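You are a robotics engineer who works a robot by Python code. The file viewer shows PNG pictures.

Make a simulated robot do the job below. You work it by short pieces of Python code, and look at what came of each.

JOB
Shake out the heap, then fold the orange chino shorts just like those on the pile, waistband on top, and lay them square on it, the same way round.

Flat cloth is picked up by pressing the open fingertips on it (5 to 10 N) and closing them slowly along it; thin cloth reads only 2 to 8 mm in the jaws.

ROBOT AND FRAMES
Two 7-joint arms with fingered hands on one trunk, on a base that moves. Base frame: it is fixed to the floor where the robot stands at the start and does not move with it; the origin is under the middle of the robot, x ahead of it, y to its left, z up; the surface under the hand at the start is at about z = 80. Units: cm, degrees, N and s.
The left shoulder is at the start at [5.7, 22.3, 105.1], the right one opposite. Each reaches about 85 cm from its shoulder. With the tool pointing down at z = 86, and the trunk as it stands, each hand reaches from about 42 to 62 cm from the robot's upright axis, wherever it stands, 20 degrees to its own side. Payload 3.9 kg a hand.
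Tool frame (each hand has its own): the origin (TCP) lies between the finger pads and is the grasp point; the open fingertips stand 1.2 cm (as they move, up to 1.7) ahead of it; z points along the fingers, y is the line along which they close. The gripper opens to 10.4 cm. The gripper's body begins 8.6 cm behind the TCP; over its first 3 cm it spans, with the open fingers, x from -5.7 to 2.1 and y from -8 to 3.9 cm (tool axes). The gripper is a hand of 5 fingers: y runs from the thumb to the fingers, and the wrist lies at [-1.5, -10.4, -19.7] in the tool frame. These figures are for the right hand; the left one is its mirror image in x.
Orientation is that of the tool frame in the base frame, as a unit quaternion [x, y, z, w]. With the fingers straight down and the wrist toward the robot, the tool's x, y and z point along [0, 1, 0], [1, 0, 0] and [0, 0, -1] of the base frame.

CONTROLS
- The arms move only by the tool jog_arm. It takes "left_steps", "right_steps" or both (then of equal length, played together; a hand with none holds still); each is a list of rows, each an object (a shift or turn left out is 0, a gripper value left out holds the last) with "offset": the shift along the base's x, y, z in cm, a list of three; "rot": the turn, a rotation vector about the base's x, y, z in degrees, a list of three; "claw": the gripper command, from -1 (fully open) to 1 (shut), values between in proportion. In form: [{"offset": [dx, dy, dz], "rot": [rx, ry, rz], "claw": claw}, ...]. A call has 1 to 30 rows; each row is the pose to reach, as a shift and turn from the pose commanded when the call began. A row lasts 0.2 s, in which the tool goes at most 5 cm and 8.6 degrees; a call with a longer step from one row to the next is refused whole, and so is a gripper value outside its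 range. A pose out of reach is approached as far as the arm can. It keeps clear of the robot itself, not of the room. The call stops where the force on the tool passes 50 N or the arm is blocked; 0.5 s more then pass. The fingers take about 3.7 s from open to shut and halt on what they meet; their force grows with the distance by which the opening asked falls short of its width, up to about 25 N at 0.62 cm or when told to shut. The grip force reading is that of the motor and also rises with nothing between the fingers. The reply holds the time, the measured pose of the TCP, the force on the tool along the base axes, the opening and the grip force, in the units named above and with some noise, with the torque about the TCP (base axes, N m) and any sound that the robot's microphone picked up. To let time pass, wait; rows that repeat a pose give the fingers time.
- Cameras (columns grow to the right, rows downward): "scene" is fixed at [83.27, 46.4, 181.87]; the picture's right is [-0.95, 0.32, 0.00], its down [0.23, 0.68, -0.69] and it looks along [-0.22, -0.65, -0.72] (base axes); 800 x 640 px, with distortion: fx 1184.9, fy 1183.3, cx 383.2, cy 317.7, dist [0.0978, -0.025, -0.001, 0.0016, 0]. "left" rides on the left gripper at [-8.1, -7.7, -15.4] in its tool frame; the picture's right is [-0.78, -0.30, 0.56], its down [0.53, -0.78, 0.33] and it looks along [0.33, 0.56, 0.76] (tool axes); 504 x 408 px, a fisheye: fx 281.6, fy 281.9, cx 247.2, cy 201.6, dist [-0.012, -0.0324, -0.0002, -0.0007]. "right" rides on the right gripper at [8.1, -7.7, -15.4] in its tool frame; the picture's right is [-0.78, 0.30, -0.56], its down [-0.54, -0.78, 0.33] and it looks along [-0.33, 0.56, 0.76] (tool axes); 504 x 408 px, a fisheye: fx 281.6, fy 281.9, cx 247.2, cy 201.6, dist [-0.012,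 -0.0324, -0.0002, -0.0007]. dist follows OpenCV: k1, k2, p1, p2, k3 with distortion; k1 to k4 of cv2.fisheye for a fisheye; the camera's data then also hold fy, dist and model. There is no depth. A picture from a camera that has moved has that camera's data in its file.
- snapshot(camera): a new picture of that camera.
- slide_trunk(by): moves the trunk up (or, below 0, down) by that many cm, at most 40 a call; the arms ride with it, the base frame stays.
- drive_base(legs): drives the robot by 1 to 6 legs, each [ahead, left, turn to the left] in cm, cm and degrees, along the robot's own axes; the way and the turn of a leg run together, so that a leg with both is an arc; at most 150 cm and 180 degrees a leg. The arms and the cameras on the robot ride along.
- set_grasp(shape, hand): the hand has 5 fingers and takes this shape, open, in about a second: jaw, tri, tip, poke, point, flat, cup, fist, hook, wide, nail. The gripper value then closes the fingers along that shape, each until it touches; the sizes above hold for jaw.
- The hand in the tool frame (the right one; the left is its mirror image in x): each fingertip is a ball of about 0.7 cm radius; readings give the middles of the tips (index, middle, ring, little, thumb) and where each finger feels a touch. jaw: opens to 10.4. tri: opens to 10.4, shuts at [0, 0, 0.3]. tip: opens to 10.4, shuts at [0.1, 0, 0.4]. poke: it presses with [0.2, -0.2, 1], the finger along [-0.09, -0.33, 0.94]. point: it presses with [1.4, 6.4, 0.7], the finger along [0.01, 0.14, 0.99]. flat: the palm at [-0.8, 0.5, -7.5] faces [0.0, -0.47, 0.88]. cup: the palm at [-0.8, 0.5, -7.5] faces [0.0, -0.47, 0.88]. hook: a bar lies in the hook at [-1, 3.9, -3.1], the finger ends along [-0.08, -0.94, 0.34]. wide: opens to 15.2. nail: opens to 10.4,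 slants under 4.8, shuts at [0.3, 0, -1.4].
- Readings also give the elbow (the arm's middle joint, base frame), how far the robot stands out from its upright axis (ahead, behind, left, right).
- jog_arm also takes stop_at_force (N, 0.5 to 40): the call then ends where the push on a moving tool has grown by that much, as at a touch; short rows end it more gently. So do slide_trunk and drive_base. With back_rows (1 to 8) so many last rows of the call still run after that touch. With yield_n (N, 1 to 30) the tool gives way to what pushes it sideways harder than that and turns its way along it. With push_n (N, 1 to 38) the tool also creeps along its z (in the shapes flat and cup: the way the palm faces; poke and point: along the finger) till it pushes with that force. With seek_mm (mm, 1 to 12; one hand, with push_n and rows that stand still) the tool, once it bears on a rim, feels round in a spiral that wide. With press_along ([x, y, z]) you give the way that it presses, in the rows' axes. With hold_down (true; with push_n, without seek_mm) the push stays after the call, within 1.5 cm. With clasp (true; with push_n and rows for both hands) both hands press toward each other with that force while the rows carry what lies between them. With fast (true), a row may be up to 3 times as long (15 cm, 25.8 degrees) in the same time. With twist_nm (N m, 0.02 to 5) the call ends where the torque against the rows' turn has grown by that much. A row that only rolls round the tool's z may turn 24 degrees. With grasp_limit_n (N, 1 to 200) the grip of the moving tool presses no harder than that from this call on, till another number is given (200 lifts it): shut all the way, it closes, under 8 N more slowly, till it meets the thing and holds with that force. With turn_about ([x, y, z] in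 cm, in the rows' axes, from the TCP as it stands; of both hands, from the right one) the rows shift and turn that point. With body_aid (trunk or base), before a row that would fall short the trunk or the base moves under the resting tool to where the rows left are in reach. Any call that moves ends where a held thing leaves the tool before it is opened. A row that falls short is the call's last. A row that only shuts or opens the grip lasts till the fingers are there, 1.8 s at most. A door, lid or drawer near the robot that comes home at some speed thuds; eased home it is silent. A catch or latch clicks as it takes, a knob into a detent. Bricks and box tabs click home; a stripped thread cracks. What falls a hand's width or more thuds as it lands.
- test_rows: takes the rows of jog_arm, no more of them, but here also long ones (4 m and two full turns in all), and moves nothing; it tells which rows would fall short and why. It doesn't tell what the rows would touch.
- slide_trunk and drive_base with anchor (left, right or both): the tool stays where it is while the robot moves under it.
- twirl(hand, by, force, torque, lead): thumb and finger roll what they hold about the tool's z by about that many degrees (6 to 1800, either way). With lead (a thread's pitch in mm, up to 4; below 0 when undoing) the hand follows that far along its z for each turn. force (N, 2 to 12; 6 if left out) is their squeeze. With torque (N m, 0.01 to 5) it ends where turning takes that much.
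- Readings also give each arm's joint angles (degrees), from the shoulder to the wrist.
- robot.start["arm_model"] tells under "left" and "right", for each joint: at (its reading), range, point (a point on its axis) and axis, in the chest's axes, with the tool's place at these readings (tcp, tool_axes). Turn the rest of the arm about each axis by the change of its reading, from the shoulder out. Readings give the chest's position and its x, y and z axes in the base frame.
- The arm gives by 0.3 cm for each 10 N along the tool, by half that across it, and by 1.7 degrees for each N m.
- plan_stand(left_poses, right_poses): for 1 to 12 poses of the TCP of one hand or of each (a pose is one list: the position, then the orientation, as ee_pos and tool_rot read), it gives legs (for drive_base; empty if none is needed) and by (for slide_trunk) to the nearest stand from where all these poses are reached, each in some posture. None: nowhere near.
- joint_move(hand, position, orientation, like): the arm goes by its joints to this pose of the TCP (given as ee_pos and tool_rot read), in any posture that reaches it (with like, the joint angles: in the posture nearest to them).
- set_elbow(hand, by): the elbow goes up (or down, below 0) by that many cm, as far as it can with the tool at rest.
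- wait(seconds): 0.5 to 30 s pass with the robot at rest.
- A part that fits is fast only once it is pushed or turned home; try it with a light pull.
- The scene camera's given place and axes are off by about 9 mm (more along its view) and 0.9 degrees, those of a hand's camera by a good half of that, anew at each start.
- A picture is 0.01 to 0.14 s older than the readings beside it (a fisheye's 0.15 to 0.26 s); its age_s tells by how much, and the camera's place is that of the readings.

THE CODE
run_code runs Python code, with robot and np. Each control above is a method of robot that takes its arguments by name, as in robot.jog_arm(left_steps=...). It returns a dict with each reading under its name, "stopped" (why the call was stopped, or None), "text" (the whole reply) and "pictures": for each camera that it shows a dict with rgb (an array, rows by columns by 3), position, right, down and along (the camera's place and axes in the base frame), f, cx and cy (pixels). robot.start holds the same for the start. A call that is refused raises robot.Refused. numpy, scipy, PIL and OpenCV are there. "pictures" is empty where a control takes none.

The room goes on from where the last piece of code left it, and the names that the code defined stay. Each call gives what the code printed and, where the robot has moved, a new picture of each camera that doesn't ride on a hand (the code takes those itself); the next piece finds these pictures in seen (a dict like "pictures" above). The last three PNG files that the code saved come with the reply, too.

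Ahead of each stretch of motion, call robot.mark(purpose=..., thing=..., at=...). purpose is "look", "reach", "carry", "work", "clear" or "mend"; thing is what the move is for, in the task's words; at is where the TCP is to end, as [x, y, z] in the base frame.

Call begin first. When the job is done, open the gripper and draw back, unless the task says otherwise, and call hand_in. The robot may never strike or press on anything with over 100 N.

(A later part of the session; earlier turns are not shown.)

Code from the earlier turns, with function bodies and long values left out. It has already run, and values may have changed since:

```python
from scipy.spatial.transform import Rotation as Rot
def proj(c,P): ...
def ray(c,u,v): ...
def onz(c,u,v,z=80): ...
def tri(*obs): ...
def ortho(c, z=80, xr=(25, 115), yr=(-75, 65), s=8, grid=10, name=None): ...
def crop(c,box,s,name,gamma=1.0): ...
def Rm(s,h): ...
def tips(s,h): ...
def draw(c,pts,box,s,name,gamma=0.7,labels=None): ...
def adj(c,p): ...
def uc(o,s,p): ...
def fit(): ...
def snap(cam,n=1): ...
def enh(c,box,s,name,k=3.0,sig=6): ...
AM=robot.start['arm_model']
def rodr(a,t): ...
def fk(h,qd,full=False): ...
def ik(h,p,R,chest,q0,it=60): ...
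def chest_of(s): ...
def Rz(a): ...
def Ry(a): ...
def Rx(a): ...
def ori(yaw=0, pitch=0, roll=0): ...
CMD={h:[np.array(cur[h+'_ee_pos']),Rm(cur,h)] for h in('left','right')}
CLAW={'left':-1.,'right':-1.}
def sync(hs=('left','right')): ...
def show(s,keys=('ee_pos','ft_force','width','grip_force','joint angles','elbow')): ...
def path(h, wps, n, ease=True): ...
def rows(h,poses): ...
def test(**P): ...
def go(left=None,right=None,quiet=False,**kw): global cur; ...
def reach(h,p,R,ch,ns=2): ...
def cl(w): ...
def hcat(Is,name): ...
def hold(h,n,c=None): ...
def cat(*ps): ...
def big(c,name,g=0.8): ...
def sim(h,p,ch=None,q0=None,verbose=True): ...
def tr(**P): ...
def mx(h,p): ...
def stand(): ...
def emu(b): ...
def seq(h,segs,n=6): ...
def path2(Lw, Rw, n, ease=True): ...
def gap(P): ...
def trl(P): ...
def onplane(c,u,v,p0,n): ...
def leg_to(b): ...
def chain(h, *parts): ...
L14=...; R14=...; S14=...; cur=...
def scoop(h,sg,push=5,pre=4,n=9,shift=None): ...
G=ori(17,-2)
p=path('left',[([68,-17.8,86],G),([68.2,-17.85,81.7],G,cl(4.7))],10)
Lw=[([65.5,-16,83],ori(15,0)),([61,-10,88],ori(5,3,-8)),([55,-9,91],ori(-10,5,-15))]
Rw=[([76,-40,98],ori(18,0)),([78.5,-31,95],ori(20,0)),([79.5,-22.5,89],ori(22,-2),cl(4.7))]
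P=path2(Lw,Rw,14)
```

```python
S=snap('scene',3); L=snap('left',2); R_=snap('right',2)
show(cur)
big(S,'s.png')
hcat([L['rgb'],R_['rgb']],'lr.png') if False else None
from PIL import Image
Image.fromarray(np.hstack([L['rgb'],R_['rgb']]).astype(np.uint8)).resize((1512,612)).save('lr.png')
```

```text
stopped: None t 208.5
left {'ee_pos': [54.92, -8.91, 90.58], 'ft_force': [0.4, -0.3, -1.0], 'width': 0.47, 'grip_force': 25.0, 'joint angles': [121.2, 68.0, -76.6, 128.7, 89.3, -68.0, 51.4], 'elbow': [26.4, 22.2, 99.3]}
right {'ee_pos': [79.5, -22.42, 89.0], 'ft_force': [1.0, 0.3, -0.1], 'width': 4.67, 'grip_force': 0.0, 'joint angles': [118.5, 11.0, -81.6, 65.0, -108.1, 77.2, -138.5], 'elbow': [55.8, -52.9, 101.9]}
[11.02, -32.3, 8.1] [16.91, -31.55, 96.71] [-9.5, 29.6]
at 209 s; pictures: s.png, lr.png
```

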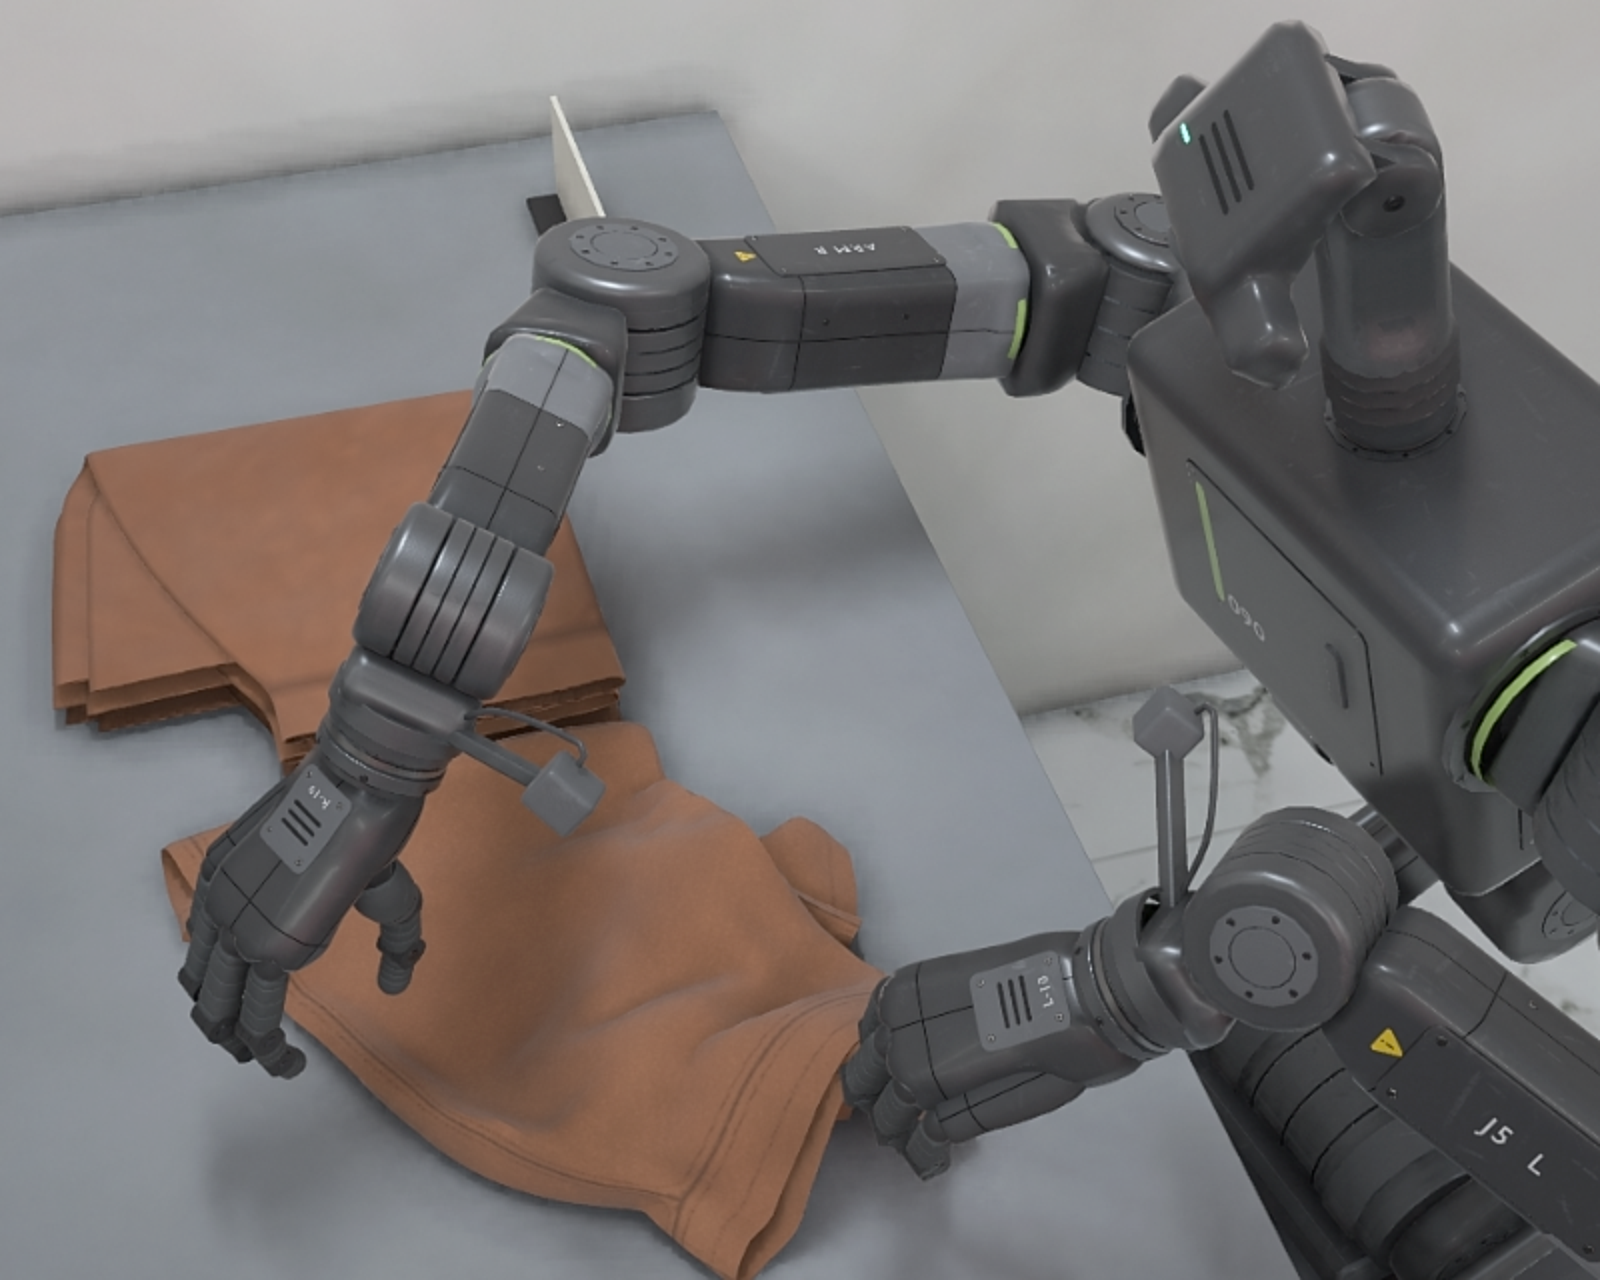

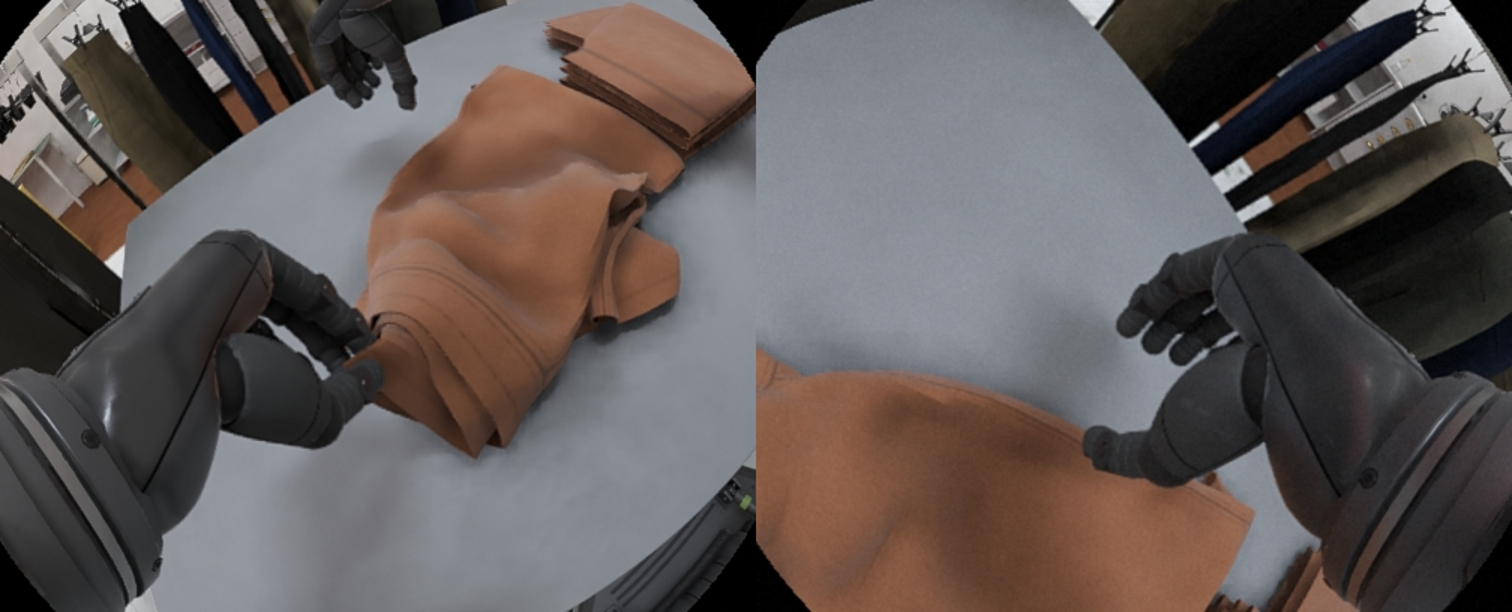

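```python
import time
enh(S,(280,450,520,640),5,'a.png') if False else crop(S,(280,450,520,640),5,'a.png')
for z in(80.5,82,84,86):
    print(z,[onz(S,u,v,z).round(1) for u,v in[(368,639),(338,612),(400,610),(410,565),(420,510)]])
print(tips(cur,'left'))
print(proj(S,[54.9,-8.9,90.6]))
```

```text
80.5 [array([64.6, -7.5, 80.5]), array([ 66.4, -11.1,  80.5]), array([60.7, -9.4, 80.5]), array([ 58.1, -13.8,  80.5]), array([ 54.8, -19.6,  80.5])]
82 [array([64.9, -6.7, 82. ]), array([ 66.6, -10.3,  82. ]), array([61. , -8.6, 82. ]), array([ 58.4, -12.9,  82. ]), array([ 55.2, -18.6,  82. ])]
84 [array([65.2, -5.6, 84. ]), array([67. , -9.1, 84. ]), array([61.5, -7.5, 84. ]), array([ 58.9, -11.7,  84. ]), array([ 55.8, -17.3,  84. ])]
86 [array([65.6, -4.6, 86. ]), array([67.3, -8. , 86. ]), array([61.9, -6.4, 86. ]), array([ 59.4, -10.5,  86. ]), array([ 56.3, -16. ,  86. ])]
[[56.3  -9.78 90.32]
 [56.11 -8.26 90.01]
 [55.82 -6.44 89.95]
 [56.19 -4.77 90.67]
 [54.77 -9.28 90.65]]
[[463.63 537.73]]
at 209 s; pictures: a.png
```

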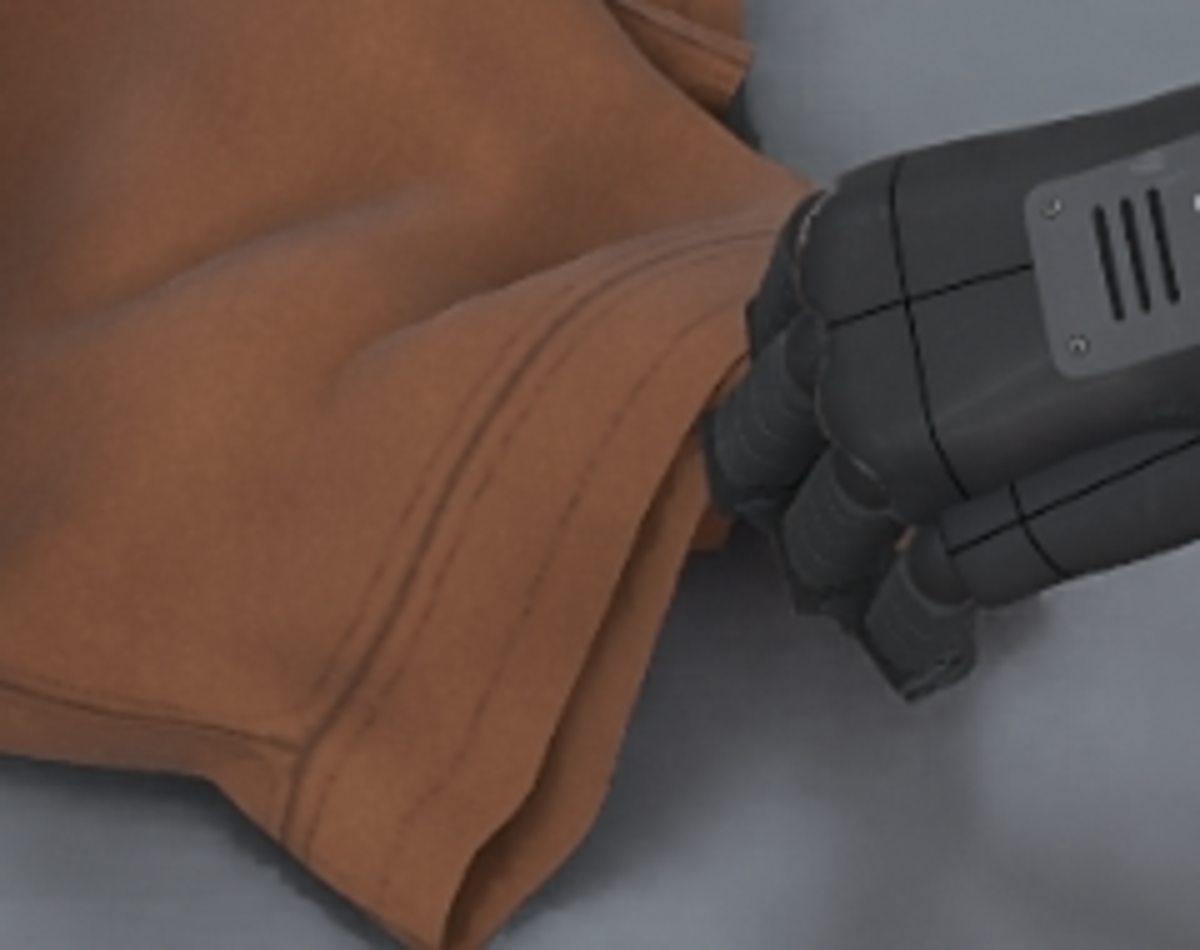

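```python
L=snap('left',6)
crop(L,(190,150,380,320),6,'l.png',0.75)
print(L['position'])
```

```text
[ 44.91 -11.39 107.38]
at 209 s; pictures: l.png
```

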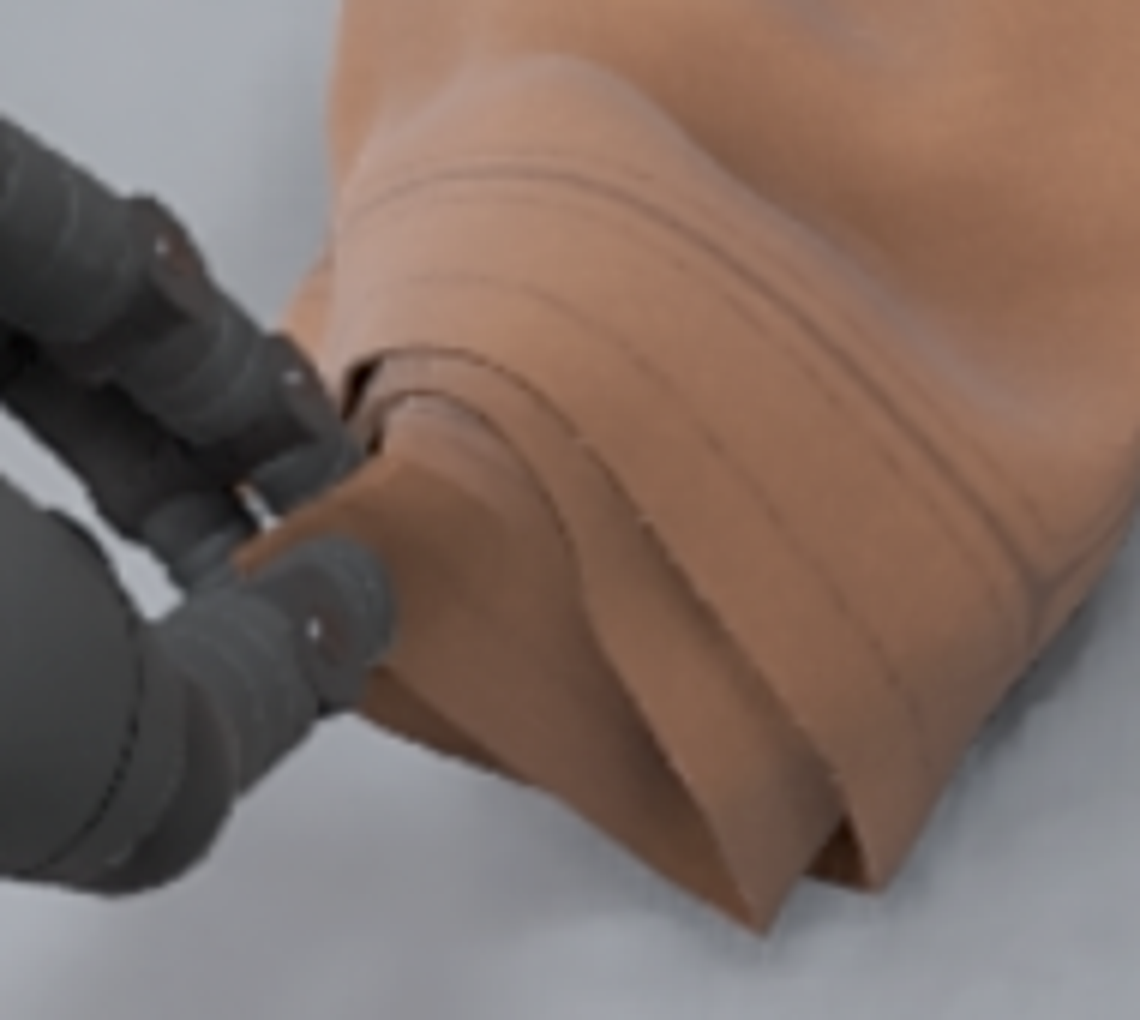

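```python
ch=chest_of(cur);print(ch)
ch9=(ch[0]+[0,0,9.3],ch[1])
print(AM['left']['range'])
for yaw,pit,rol in[(-45,70,0),(-60,70,0),(-75,70,0),(-60,60,20),(-45,80,0),(-75,50,30),(-30,75,0)]:
  for pos in[(55,-22,139.5),(58,-24,139.5)]:
    p=path('left',[((55,-14,112),ori(yaw*0.6,pit*0.45,rol*.5-5)),(pos,ori(yaw,pit,rol))],22)
    print(yaw,pit,rol,pos,end=' ');sim('left',p)
```

```text
(array([ 16.91, -31.55,  96.71]), array([[ 0.94, -0.14,  0.3 ],
       [ 0.14,  0.99,  0.05],
       [-0.31, -0.  ,  0.95]]))
[[-66.0, 170.0], [-23.0, 147.0], [-147.0, 147.0], [2.0, 144.0], [-164.0, 164.0], [-115.0, 115.0], [-172.0, 172.0]]
-45 70 0 (55, -22, 139.5)    left [144.  37. -54.  91.  86. -43.  33.] err 0.0 elbow [ 36.  13. 112.] wrist [ 40.  -5. 136.]
-45 70 0 (58, -24, 139.5)    left [143.  33. -55.  87.  83. -40.  31.] err 0.0 elbow [ 37.  11. 113.] wrist [ 43.  -7. 136.]
-60 70 0 (55, -22, 139.5)    left [137.  34. -47.  83. 110. -41.   8.] err 0.0 elbow [ 38.  12. 110.] wrist [ 45.  -2. 136.]
-60 70 0 (58, -24, 139.5)    left [136.  29. -48.  78. 109. -40.   4.] err 0.0 elbow [ 40.  10. 111.] wrist [ 48.  -4. 136.]
-75 70 0 (55, -22, 139.5)    left [133.  28. -41.  71. 130. -49. -13.] err 0.0 elbow [ 41.   9. 109.] wrist [ 51.  -0. 136.]
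-75 70 0 (58, -24, 139.5)    left [133.  23. -41.  66. 130. -49. -17.] err 0.0 elbow [ 43.   7. 110.] wrist [ 54.  -2. 136.]
-60 60 20 (55, -22, 139.5)    left [149.  33. -53.  83.  93. -53.  16.] err 0.0 elbow [ 35.  11. 115.] wrist [ 40.  -6. 140.]
-60 60 20 (58, -24, 139.5)    left [148.  29. -55.  79.  91. -51.  15.] err 0.0 elbow [ 37.   9. 115.] wrist [ 43.  -8. 140.]
-45 80 0 (55, -22, 139.5)    left [140.  40. -54.  99.  68. -33.  48.] err 0.0 elbow [ 36.  14. 110.] wrist [ 41.  -6. 133.]
-45 80 0 (58, -24, 139.5)    left [139.  35. -55.  94.  65. -31.  47.] err 0.0 elbow [ 38.  12. 111.] wrist [ 44.  -8. 133.]
-75 50 30 (55, -22, 139.5)    left [150.  28. -51.  72. 105. -62.  -6.] err 0.0 elbow [ 36.   8. 116.] wrist [ 41.  -5. 143.]
-75 50 30 (58, -24, 139.5)    left [149.  24. -52.  67. 104. -60.  -9.] err 0.0 elbow [ 38.   6. 116.] wrist [ 44.  -7. 143.]
-30 75 0 (55, -22, 139.5)    left [148.  37. -58. 100.  59. -51.  56.] err 0.0 elbow [ 34.  12. 114.] wrist [ 37. -10. 135.]
-30 75 0 (58, -24, 139.5)    left [147.  33. -60.  96.  55. -49.  57.] err 0.0 elbow [ 36.  10. 114.] wrist [ 40. -12. 135.]
at 209 s; pictures: none, as the robot has not moved
```

```python
robot.mark(purpose='mend',thing='orange chino shorts',at=[56,-22,149])
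cur=robot.slide_trunk(by=9.3);sync();show(cur)
print(chest_of(cur))
P=path2([((55,-14,120),ori(-45,32,-5)),((56,-21,149),ori(-78,68,5))],
        [((77,-34,106),ori(35,0,25)),((73,-41,118),ori(42,5,62))],17)
print(mx('left',P['left']),mx('right',P['right']))
sim('left',P['left']);sim('right',P['right']);ok=trl(P)
```

```text
stopped: None t 210.3
left {'ee_pos': [55.03, -8.87, 99.73], 'ft_force': [0.1, -0.4, -1.6], 'width': 0.47, 'grip_force': 24.8, 'joint angles': [83.6, 58.1, -48.5, 121.4, 79.4, -78.8, 45.4], 'elbow': [27.1, 19.6, 103.1]}
right {'ee_pos': [79.56, -22.4, 98.11], 'ft_force': [0.9, 0.4, 0.0], 'width': 4.67, 'grip_force': 0.1, 'joint angles': [109.4, 5.0, -86.9, 48.7, -102.6, 70.0, -147.5], 'elbow': [51.2, -50.1, 112.91]}
[11.03, -32.29, 8.1] [12.41, -32.17, 107.09] [-18.8, 20.3]
(array([ 12.41, -32.17, 107.09]), array([[ 0.98, -0.14,  0.15],
       [ 0.14,  0.99,  0.02],
       [-0.15, -0.  ,  0.99]]))
(np.float64(4.056757122273603), np.float64(7.1446924780747585)) (np.float64(2.1682595629183656), np.float64(5.551836596210314))
   left [117.  17. -22.  61. 112. -64. -18.] err 0.0 elbow [ 41.   4. 118.] wrist [ 51.   1. 147.]
   right [  99.   21.  -14.   37.  -87.  103. -168.] err 0.4 elbow [ 51. -60. 109.] wrist [ 77. -62. 125.]
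   every row is in reach
at 211 s; pictures: scene
```

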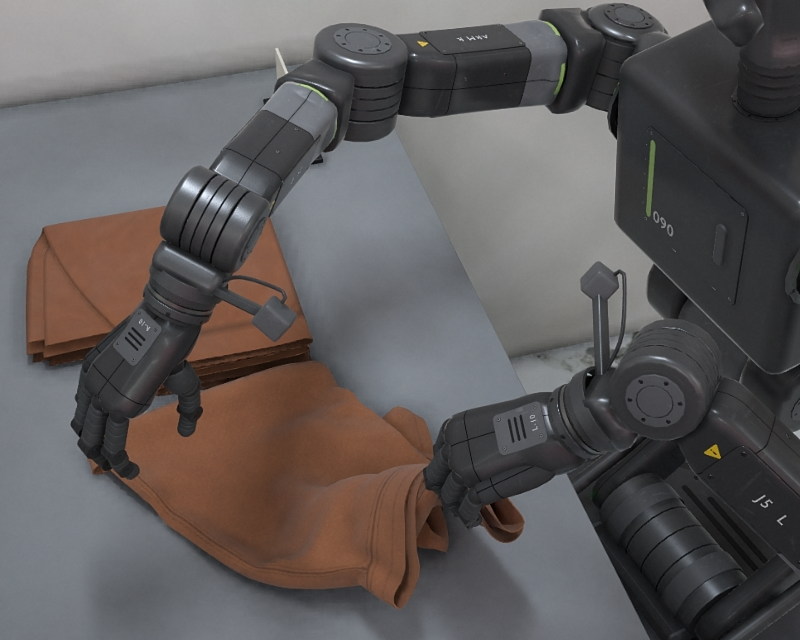

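```python
P=path2([((54,-14,120),ori(-45,32,-5)),((51,-21,149),ori(-78,68,5))],
        [((75,-34,105),ori(24,6,22)),((66,-42,116),ori(25,15,50))],17)
print(mx('left',P['left']),mx('right',P['right']))
sim('left',P['left']);sim('right',P['right']);ok=trl(P)
if ok:
    robot.mark(purpose='mend',thing='orange chino shorts',at=[51,-21,149])
    go(**P)
    cur=robot.wait(seconds=0.8)
    S=snap('scene',2); L=snap('left',2); R_=snap('right',2)
    Image.fromarray(np.hstack([L['rgb'],R_['rgb']]).astype(np.uint8)).resize((1512,612)).save('lr.png')
```

```text
(np.float64(4.068000847672963), np.float64(7.1314302578165885)) (np.float64(2.281847475219491), np.float64(4.283865793350751))
   left [116.  21. -22.  73. 111. -61.  -8.] err 0.0 elbow [ 40.   6. 117.] wrist [ 46.   1. 147.]
   right [  99.   59.  -57.   94.  -62.   57. -150.] err 0.0 elbow [ 41. -78. 108.] wrist [ 61. -62. 124.]
   every row is in reach
stopped: None t 215.8
left {'ee_pos': [50.88, -21.08, 149.16], 'ft_force': [-0.3, 0.3, -2.5], 'width': 0.44, 'grip_force': 25.0, 'joint angles': [117.5, 21.1, -21.6, 71.5, 111.1, -62.1, -8.2], 'elbow': [39.7, 5.4, 117.79]}
right {'ee_pos': [65.95, -42.14, 116.17], 'ft_force': [0.1, 0.2, -0.4], 'width': 4.67, 'grip_force': 0.1, 'joint angles': [100.2, 59.0, -56.9, 93.8, -62.7, 57.5, -149.4], 'elbow': [41.3, -78.2, 107.7]}
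[11.02, -32.3, 8.1] [12.49, -32.39, 106.66] [-18.8, 20.3]
at 221 s; pictures: scene, lr.png
```

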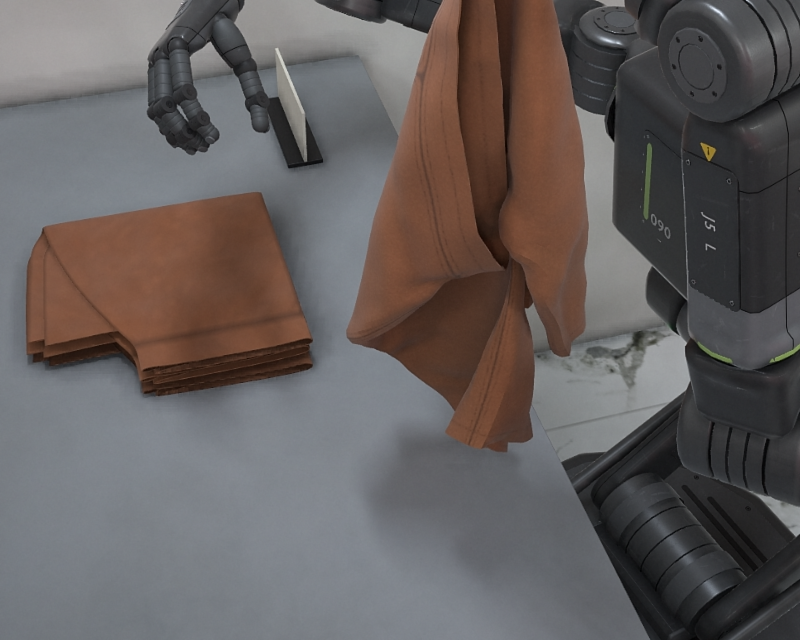

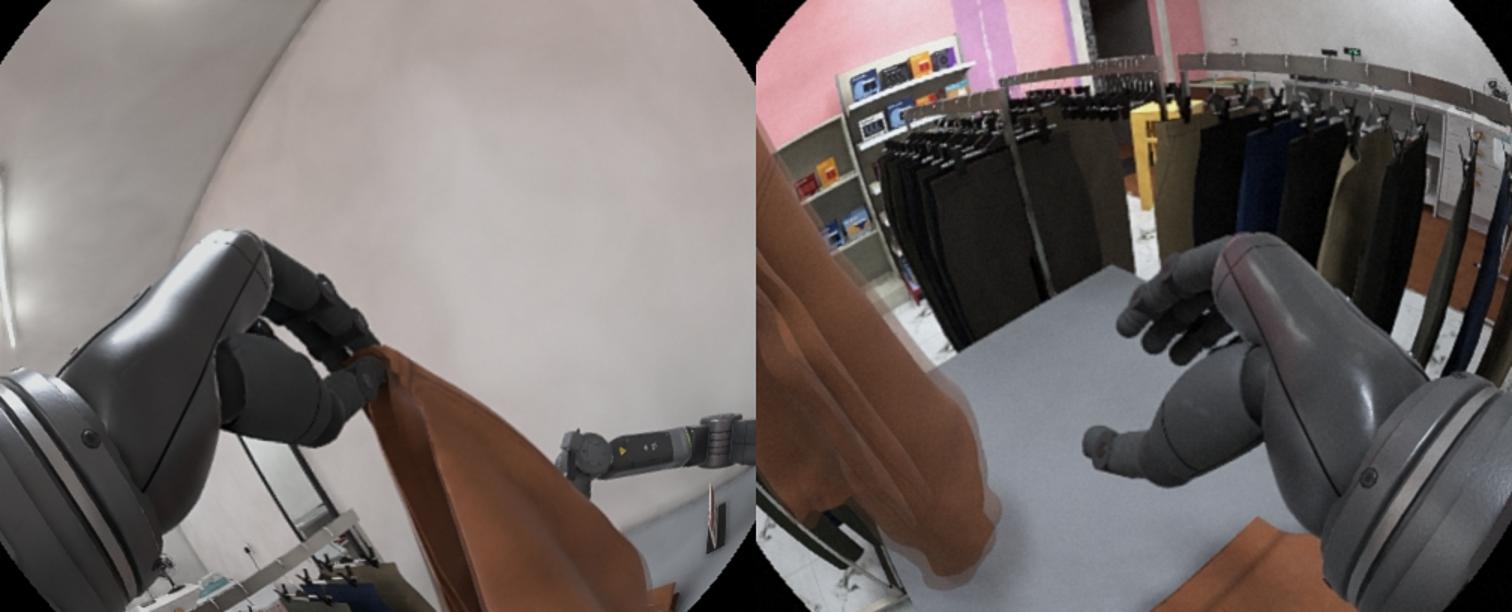

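```python
cur=robot.wait(seconds=2)
S=snap('scene',1); R_=snap('right',1); L=snap('left',1); S2=snap('scene',1)
hcat([crop(S,(320,0,620,470),2,'t.png',0.7),crop(S2,(320,0,620,470),2,'t.png',0.7)],'s.png')
hcat([crop(R_,(0,60,252,408),3,'t.png',0.6),crop(L,(200,180,504,408),3,'t.png',0.6)],'r.png')
```

```text
at 228 s; pictures: scene, s.png, t.png, r.png
```

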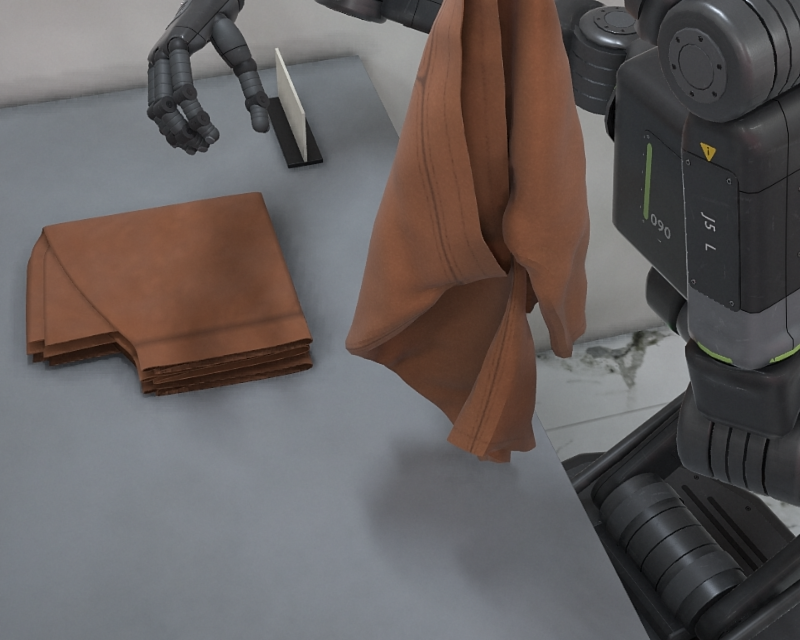

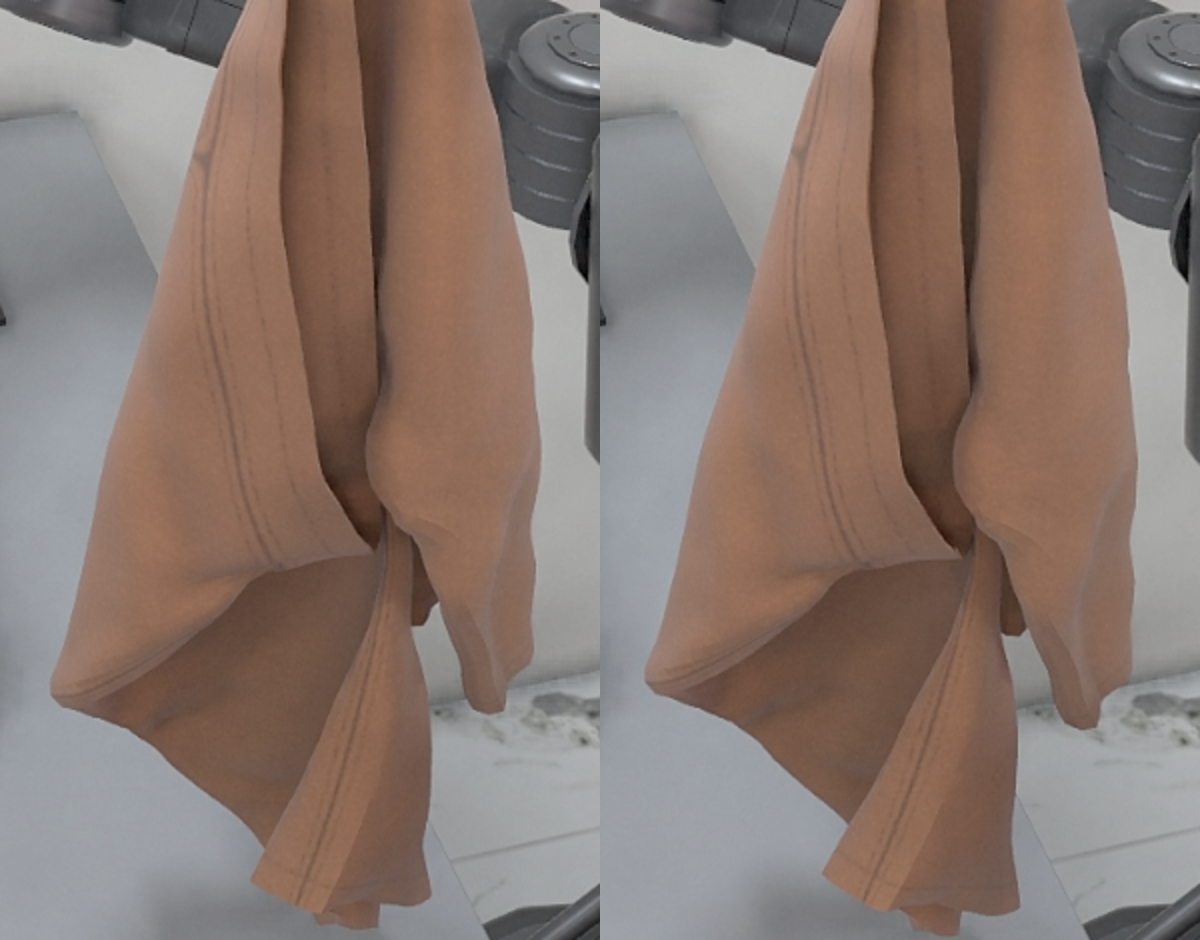

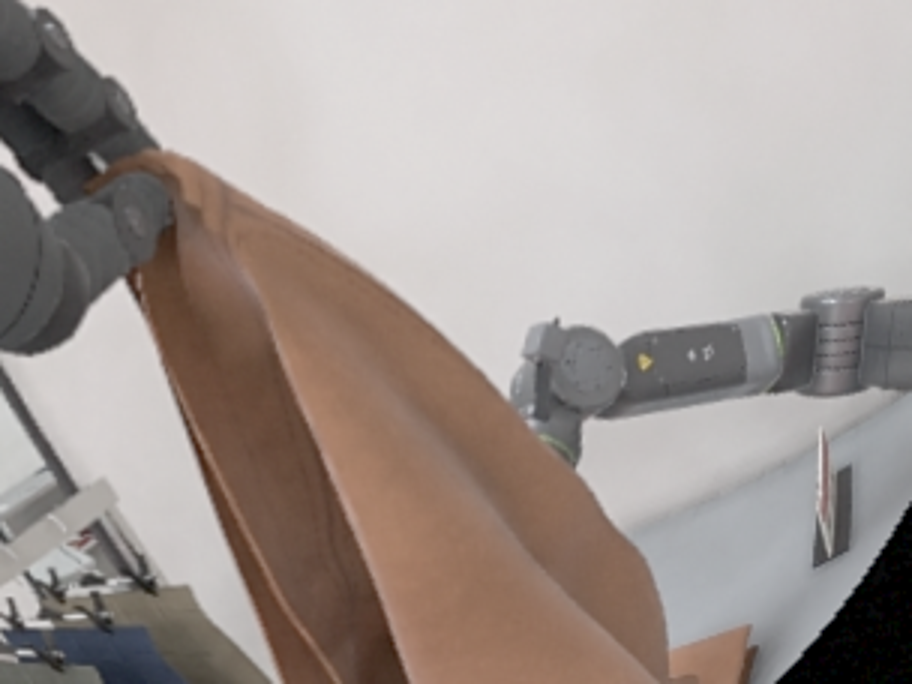

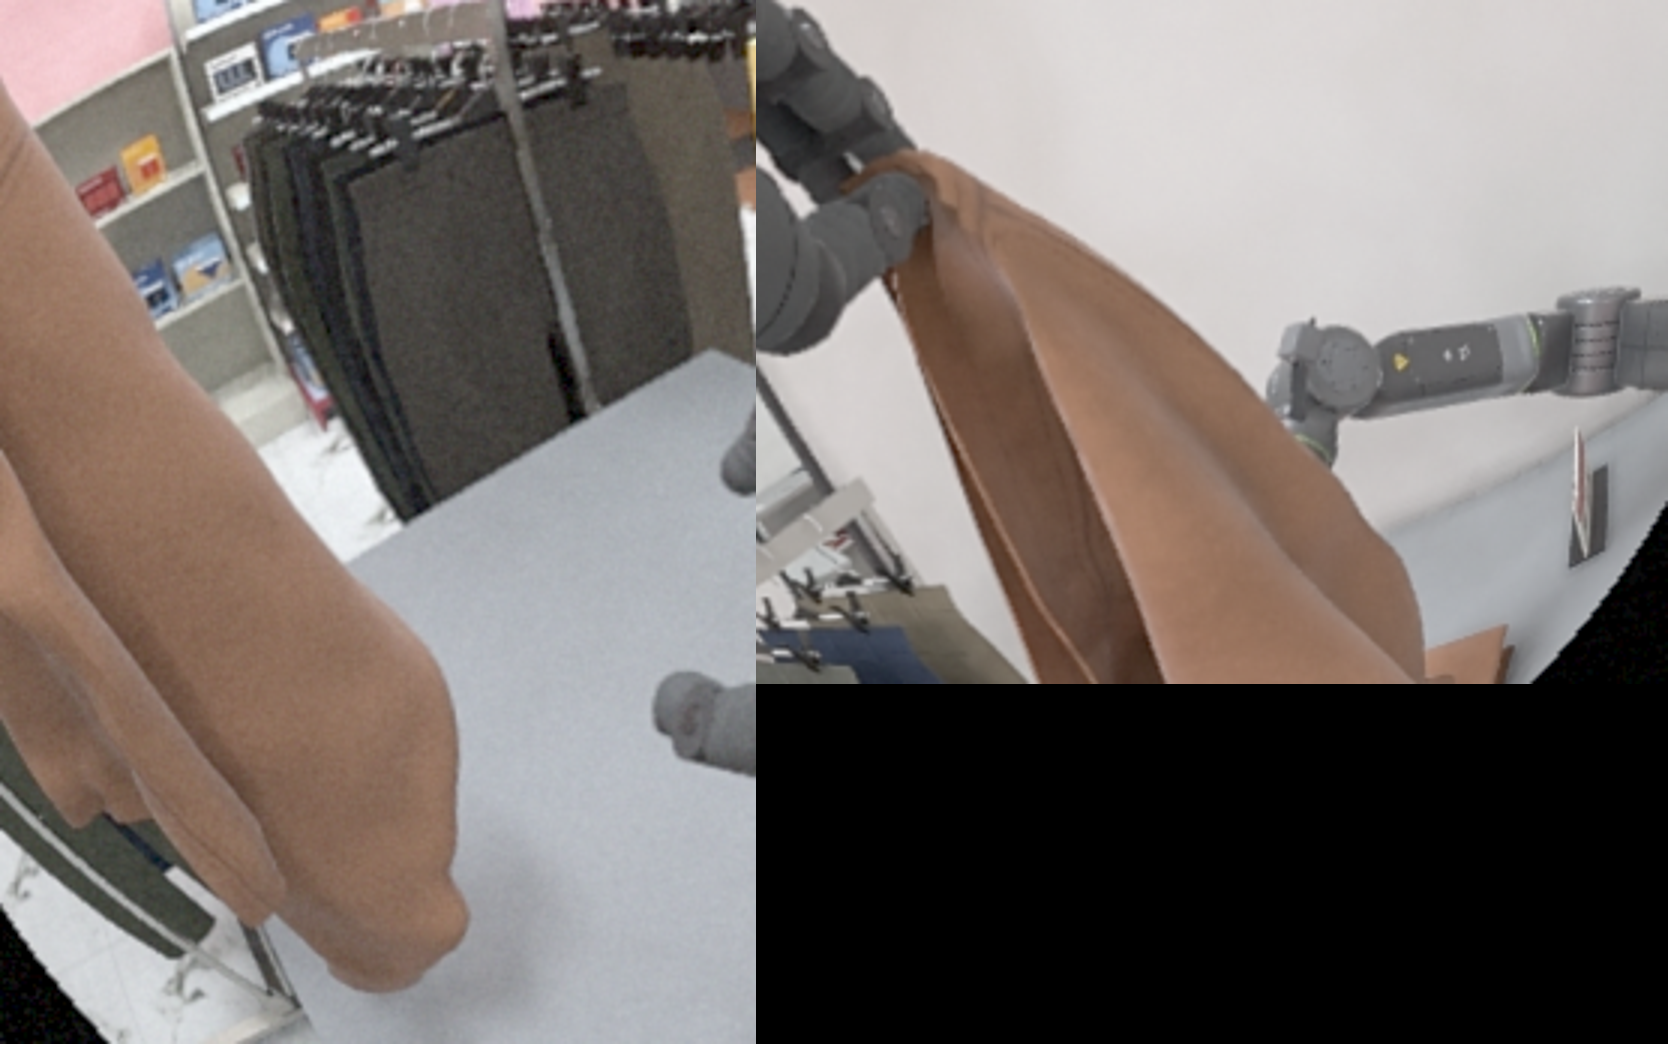

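```python
B=np.array(cur['left_ee_pos'])
def atdist(c,u,v,B,d):
    w=ray(c,u,v);o=c['position']-B;b=o@w;D=b*b-(o@o-d*d)
    return c['position']+(-b+np.sqrt(max(D,0)))*w
for d in(33,34.5,36):
    print(d,[atdist(S,u,v,B,d).round(1) for u,v in[(507,275),(482,280),(458,284)]])
print('mid',atdist(S,421,80,B,18).round(1))
print('bulge',tri((S,348,345),(R_,152,280)))
print('hem',tri((S,450,440),(R_,153,365)))
for yaw,pit,rol in[(-110,68,5),(-135,68,5),(-150,68,5),(-135,80,0),(-135,90,-30),(-120,90,30),(-165,70,0),(-180,70,0)]:
  for pos in[(49,-21,149),(47,-12,149)]:
    p=path('left',[(pos,ori(yaw,pit,rol))],16)
    print(yaw,pit,rol,pos,end=' ');sim('left',p)
```

```text
33 [array([ 50.2, -15.1, 116.7]), array([ 52.4, -15.2, 116.7]), array([ 54.4, -15.3, 116.8])]
34.5 [array([ 49.4, -16.8, 114.9]), array([ 51.5, -16.9, 114.9]), array([ 53.6, -17. , 115. ])]
36 [array([ 48.6, -18.3, 113.3]), array([ 50.7, -18.5, 113.2]), array([ 52.9, -18.6, 113.3])]
mid [ 55.5 -22.1 131.8]
bulge (array([ 61.33, -24.57, 102.59]), [0.59, 0.59])
hem (array([ 51.63, -24.06,  84.78]), [1.64, 1.64])
-110 68 5 (49, -21, 149)    left [121.   8. -12.  43. 132. -85. -26.] err 0.0 elbow [ 41.  -1. 120.] wrist [ 56.  -0. 147.]
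-110 68 5 (47, -12, 149)    left [123.  15.  -9.  38. 135. -93. -24.] err 0.0 elbow [ 40.   3. 121.] wrist [ 54.   9. 147.]
-135 68 5 (49, -21, 149)    left [ 131.   -2.   -4.   11.  140. -105.  -35.] err 3.8 elbow [ 37.  -7. 128.] wrist [ 61.  -5. 147.]
-135 68 5 (47, -12, 149)    left [ 132.    6.   -4.   11.  144. -111.  -28.] err 3.2 elbow [ 37.  -3. 128.] wrist [ 59.   3. 147.]
-150 68 5 (49, -21, 149)    left [ 125.   -6.    1.   20.  146. -105.  -27.] err 5.2 elbow [ 39.  -9. 126.] wrist [ 64.  -9. 143.]
-150 68 5 (47, -12, 149)    left [ 125.    2.   -1.   20.  154. -109.  -20.] err 4.5 elbow [ 39.  -5. 126.] wrist [ 63.  -0. 143.]
-135 80 0 (49, -21, 149)    left [ 130.   -4.   -2.    7.  146. -103.  -33.] err 0.1 elbow [ 40.  -8. 125.] wrist [ 65.  -7. 142.]
-135 80 0 (47, -12, 149)    left [ 124.    4.    0.   21.  149. -102.  -22.] err 0.0 elbow [ 41.  -3. 122.] wrist [ 63.   2. 142.]
-135 90 -30 (49, -21, 149)    left [ 126.  -15.    9.    8.  159. -104.  -19.] err 1.1 elbow [ 41. -13. 122.] wrist [ 67. -17. 137.]
-135 90 -30 (47, -12, 149)    left [119.  -8.  11.  23. 161. -99.  -8.] err 0.0 elbow [ 43. -10. 119.] wrist [ 66.  -8. 139.]
-120 90 30 (49, -21, 149)    left [101.  12. -10.  82. 119. -47. -13.] err 0.0 elbow [ 44.   1. 109.] wrist [ 50.  -1. 139.]
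-120 90 30 (47, -12, 149)    left [101.  20.  -4.  79. 125. -55. -11.] err 0.0 elbow [ 42.   6. 109.] wrist [ 48.   8. 139.]
-165 70 0 (49, -21, 149)    left [ 122.  -13.    6.   20.  156. -106.  -17.] err 5.7 elbow [ 40. -12. 124.] wrist [ 66. -15. 140.]
-165 70 0 (47, -12, 149)    left [ 123.   -6.    8.   20.  161. -109.   -9.] err 5.0 elbow [ 40.  -8. 125.] wrist [ 65.  -7. 141.]
-180 70 0 (49, -21, 149)    left [ 122.  -20.   15.   20.  160. -107.   -9.] err 6.8 elbow [ 40. -15. 124.] wrist [ 66. -21. 139.]
-180 70 0 (47, -12, 149)    left [ 124.  -14.   21.   20.  161. -109.    0.] err 5.6 elbow [ 40. -11. 125.] wrist [ 65. -13. 141.]
at 228 s; pictures: none, as the robot has not moved
```

```python
p0,G0=CMD['left']
pp,RR,ps,ax=fk('left',np.array(cur['left_joint angles']),True)
ch=chest_of(cur);a7=ch[1]@ax[6];print(a7,G0.T@a7)
a=a7*np.sign(a7@G0[:,2])
Rp=lambda t:Rot.from_rotvec(np.radians(t)*a).as_matrix()@G0
p=path('left',[((50.5,-21.5,149),Rp(70)),((50,-22,149),Rp(140))],23)
print(mx('left',p));sim('left',p);ok=tr(left=p)
print(Rp(140).round(2))
```

```text
[-0.27  0.93 -0.26] [ 0.  -0.6 -0.8]
(np.float64(0.08294133097225212), np.float64(8.210482409744854))
   left [ 106.   18.  -14.   95.   97.  -62. -132.] err 0.0 elbow [ 42.   4. 112.] wrist [ 41.  -3. 142.]
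   every row is in reach
[[-0.8  -0.27  0.53]
 [-0.06 -0.85 -0.53]
 [ 0.59 -0.45  0.66]]
at 229 s; pictures: scene
```

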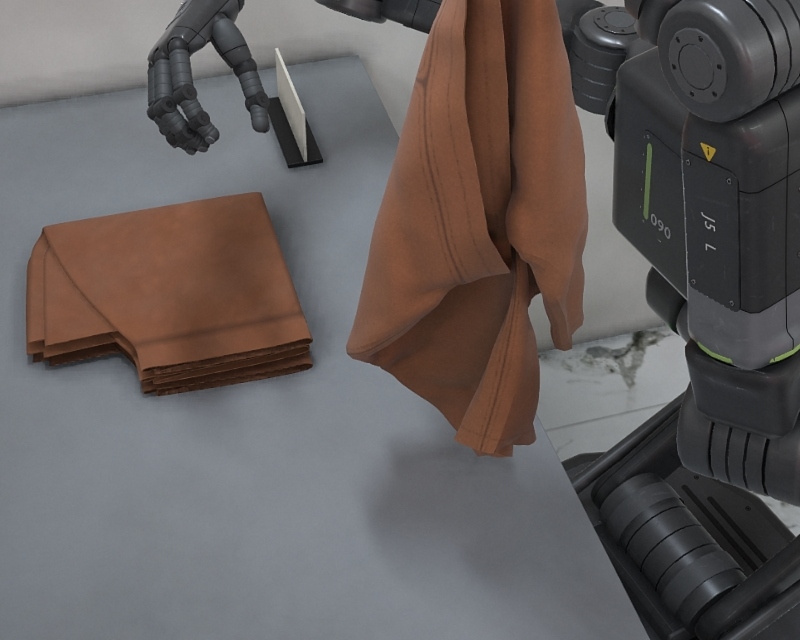

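```python
def oriz(yaw,pit,pr): 
    G=ori(yaw,pit,0);return Rot.from_rotvec(np.radians(pr)*G[:,2]).as_matrix()@G
for yw,pt,pr in[(-55,90,130),(-45,90,130),(-45,100,130),(-60,100,130),(-35,90,140),(-50,95,110)]:
    p=path('left',[((50.5,-21.5,149),oriz((yw-73)/2,(pt+70)/2,pr/2)),((50,-22,149),oriz(yw,pt,pr))],24)
    print(yw,pt,pr,np.round(mx('left',p),1),end='');sim('left',p)
```

```text
-55 90 130 [0.1 7.2]   left [ 137.   10.  -18.   42.  108. -108. -136.] err 0.0 elbow [ 36.  -1. 128.] wrist [ 44.  -2. 157.]
-45 90 130 [0.1 7.1]   left [ 136.   12.  -22.   52.  105. -104. -127.] err 0.0 elbow [ 36.   0. 127.] wrist [ 41.  -3. 157.]
-45 100 130 [0.1 7.4]   left [ 128.   15.  -18.   66.  103.  -94. -126.] err 0.0 elbow [ 38.   2. 123.] wrist [ 40.  -2. 153.]
-60 100 130 [0.1 7.3]   left [ 128.   10.  -12.   53.  110. -102. -138.] err 0.0 elbow [ 39.  -0. 124.] wrist [ 46.  -0. 153.]
-35 90 140 [0.1 7.7]   left [ 140.   14.  -28.   57.   99. -104. -127.] err 0.0 elbow [ 35.   0. 128.] wrist [ 37.  -6. 158.]
-50 95 110 [0.1 6.2]   left [ 126.   13.  -14.   61.  110.  -93. -114.] err 0.0 elbow [ 40.   1. 122.] wrist [ 44.  -1. 152.]
at 229 s; pictures: none, as the robot has not moved
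```

```python
yw,pt,pr=-48,100,130
p=path('left',[((50.5,-21.5,149),oriz((yw-73)/2,(pt+70)/2,pr/2)),((50,-22,149),oriz(yw,pt,pr))],22)
print(mx('left',p))
if tr(left=p):
    robot.mark(purpose='mend',thing='orange chino shorts',at=[50,-22,149])
    go(left=p)
    cur=robot.wait(seconds=1.5)
    S=snap('scene',1); R_=snap('right',1)
    hcat([crop(S,(300,0,640,470),2,'t.png',0.7),crop(R_,(0,60,300,408),3,'t.png',0.6)],'r.png')
```

```text
(np.float64(0.08669828099761857), np.float64(8.029634522505255))
   every row is in reach
stopped: None t 234.2
left {'ee_pos': [49.93, -22.11, 149.14], 'ft_force': [-0.5, 0.1, -2.2], 'width': 0.43, 'grip_force': 25.3, 'joint angles': [127.2, 14.1, -16.3, 64.8, 104.4, -96.0, -128.0], 'elbow': [38.5, 1.5, 123.6]}
right {'ee_pos': [65.96, -42.13, 116.13], 'ft_force': [0.6, 0.3, 0.0], 'width': 4.67, 'grip_force': 0.0, 'joint angles': [99.3, 59.1, -57.2, 93.9, -62.7, 56.9, -149.9], 'elbow': [41.1, -78.2, 108.0]}
[11.02, -32.3, 8.1] [12.31, -32.45, 107.12] [-18.8, 20.3]
at 236 s; pictures: scene, t.png, r.png
```

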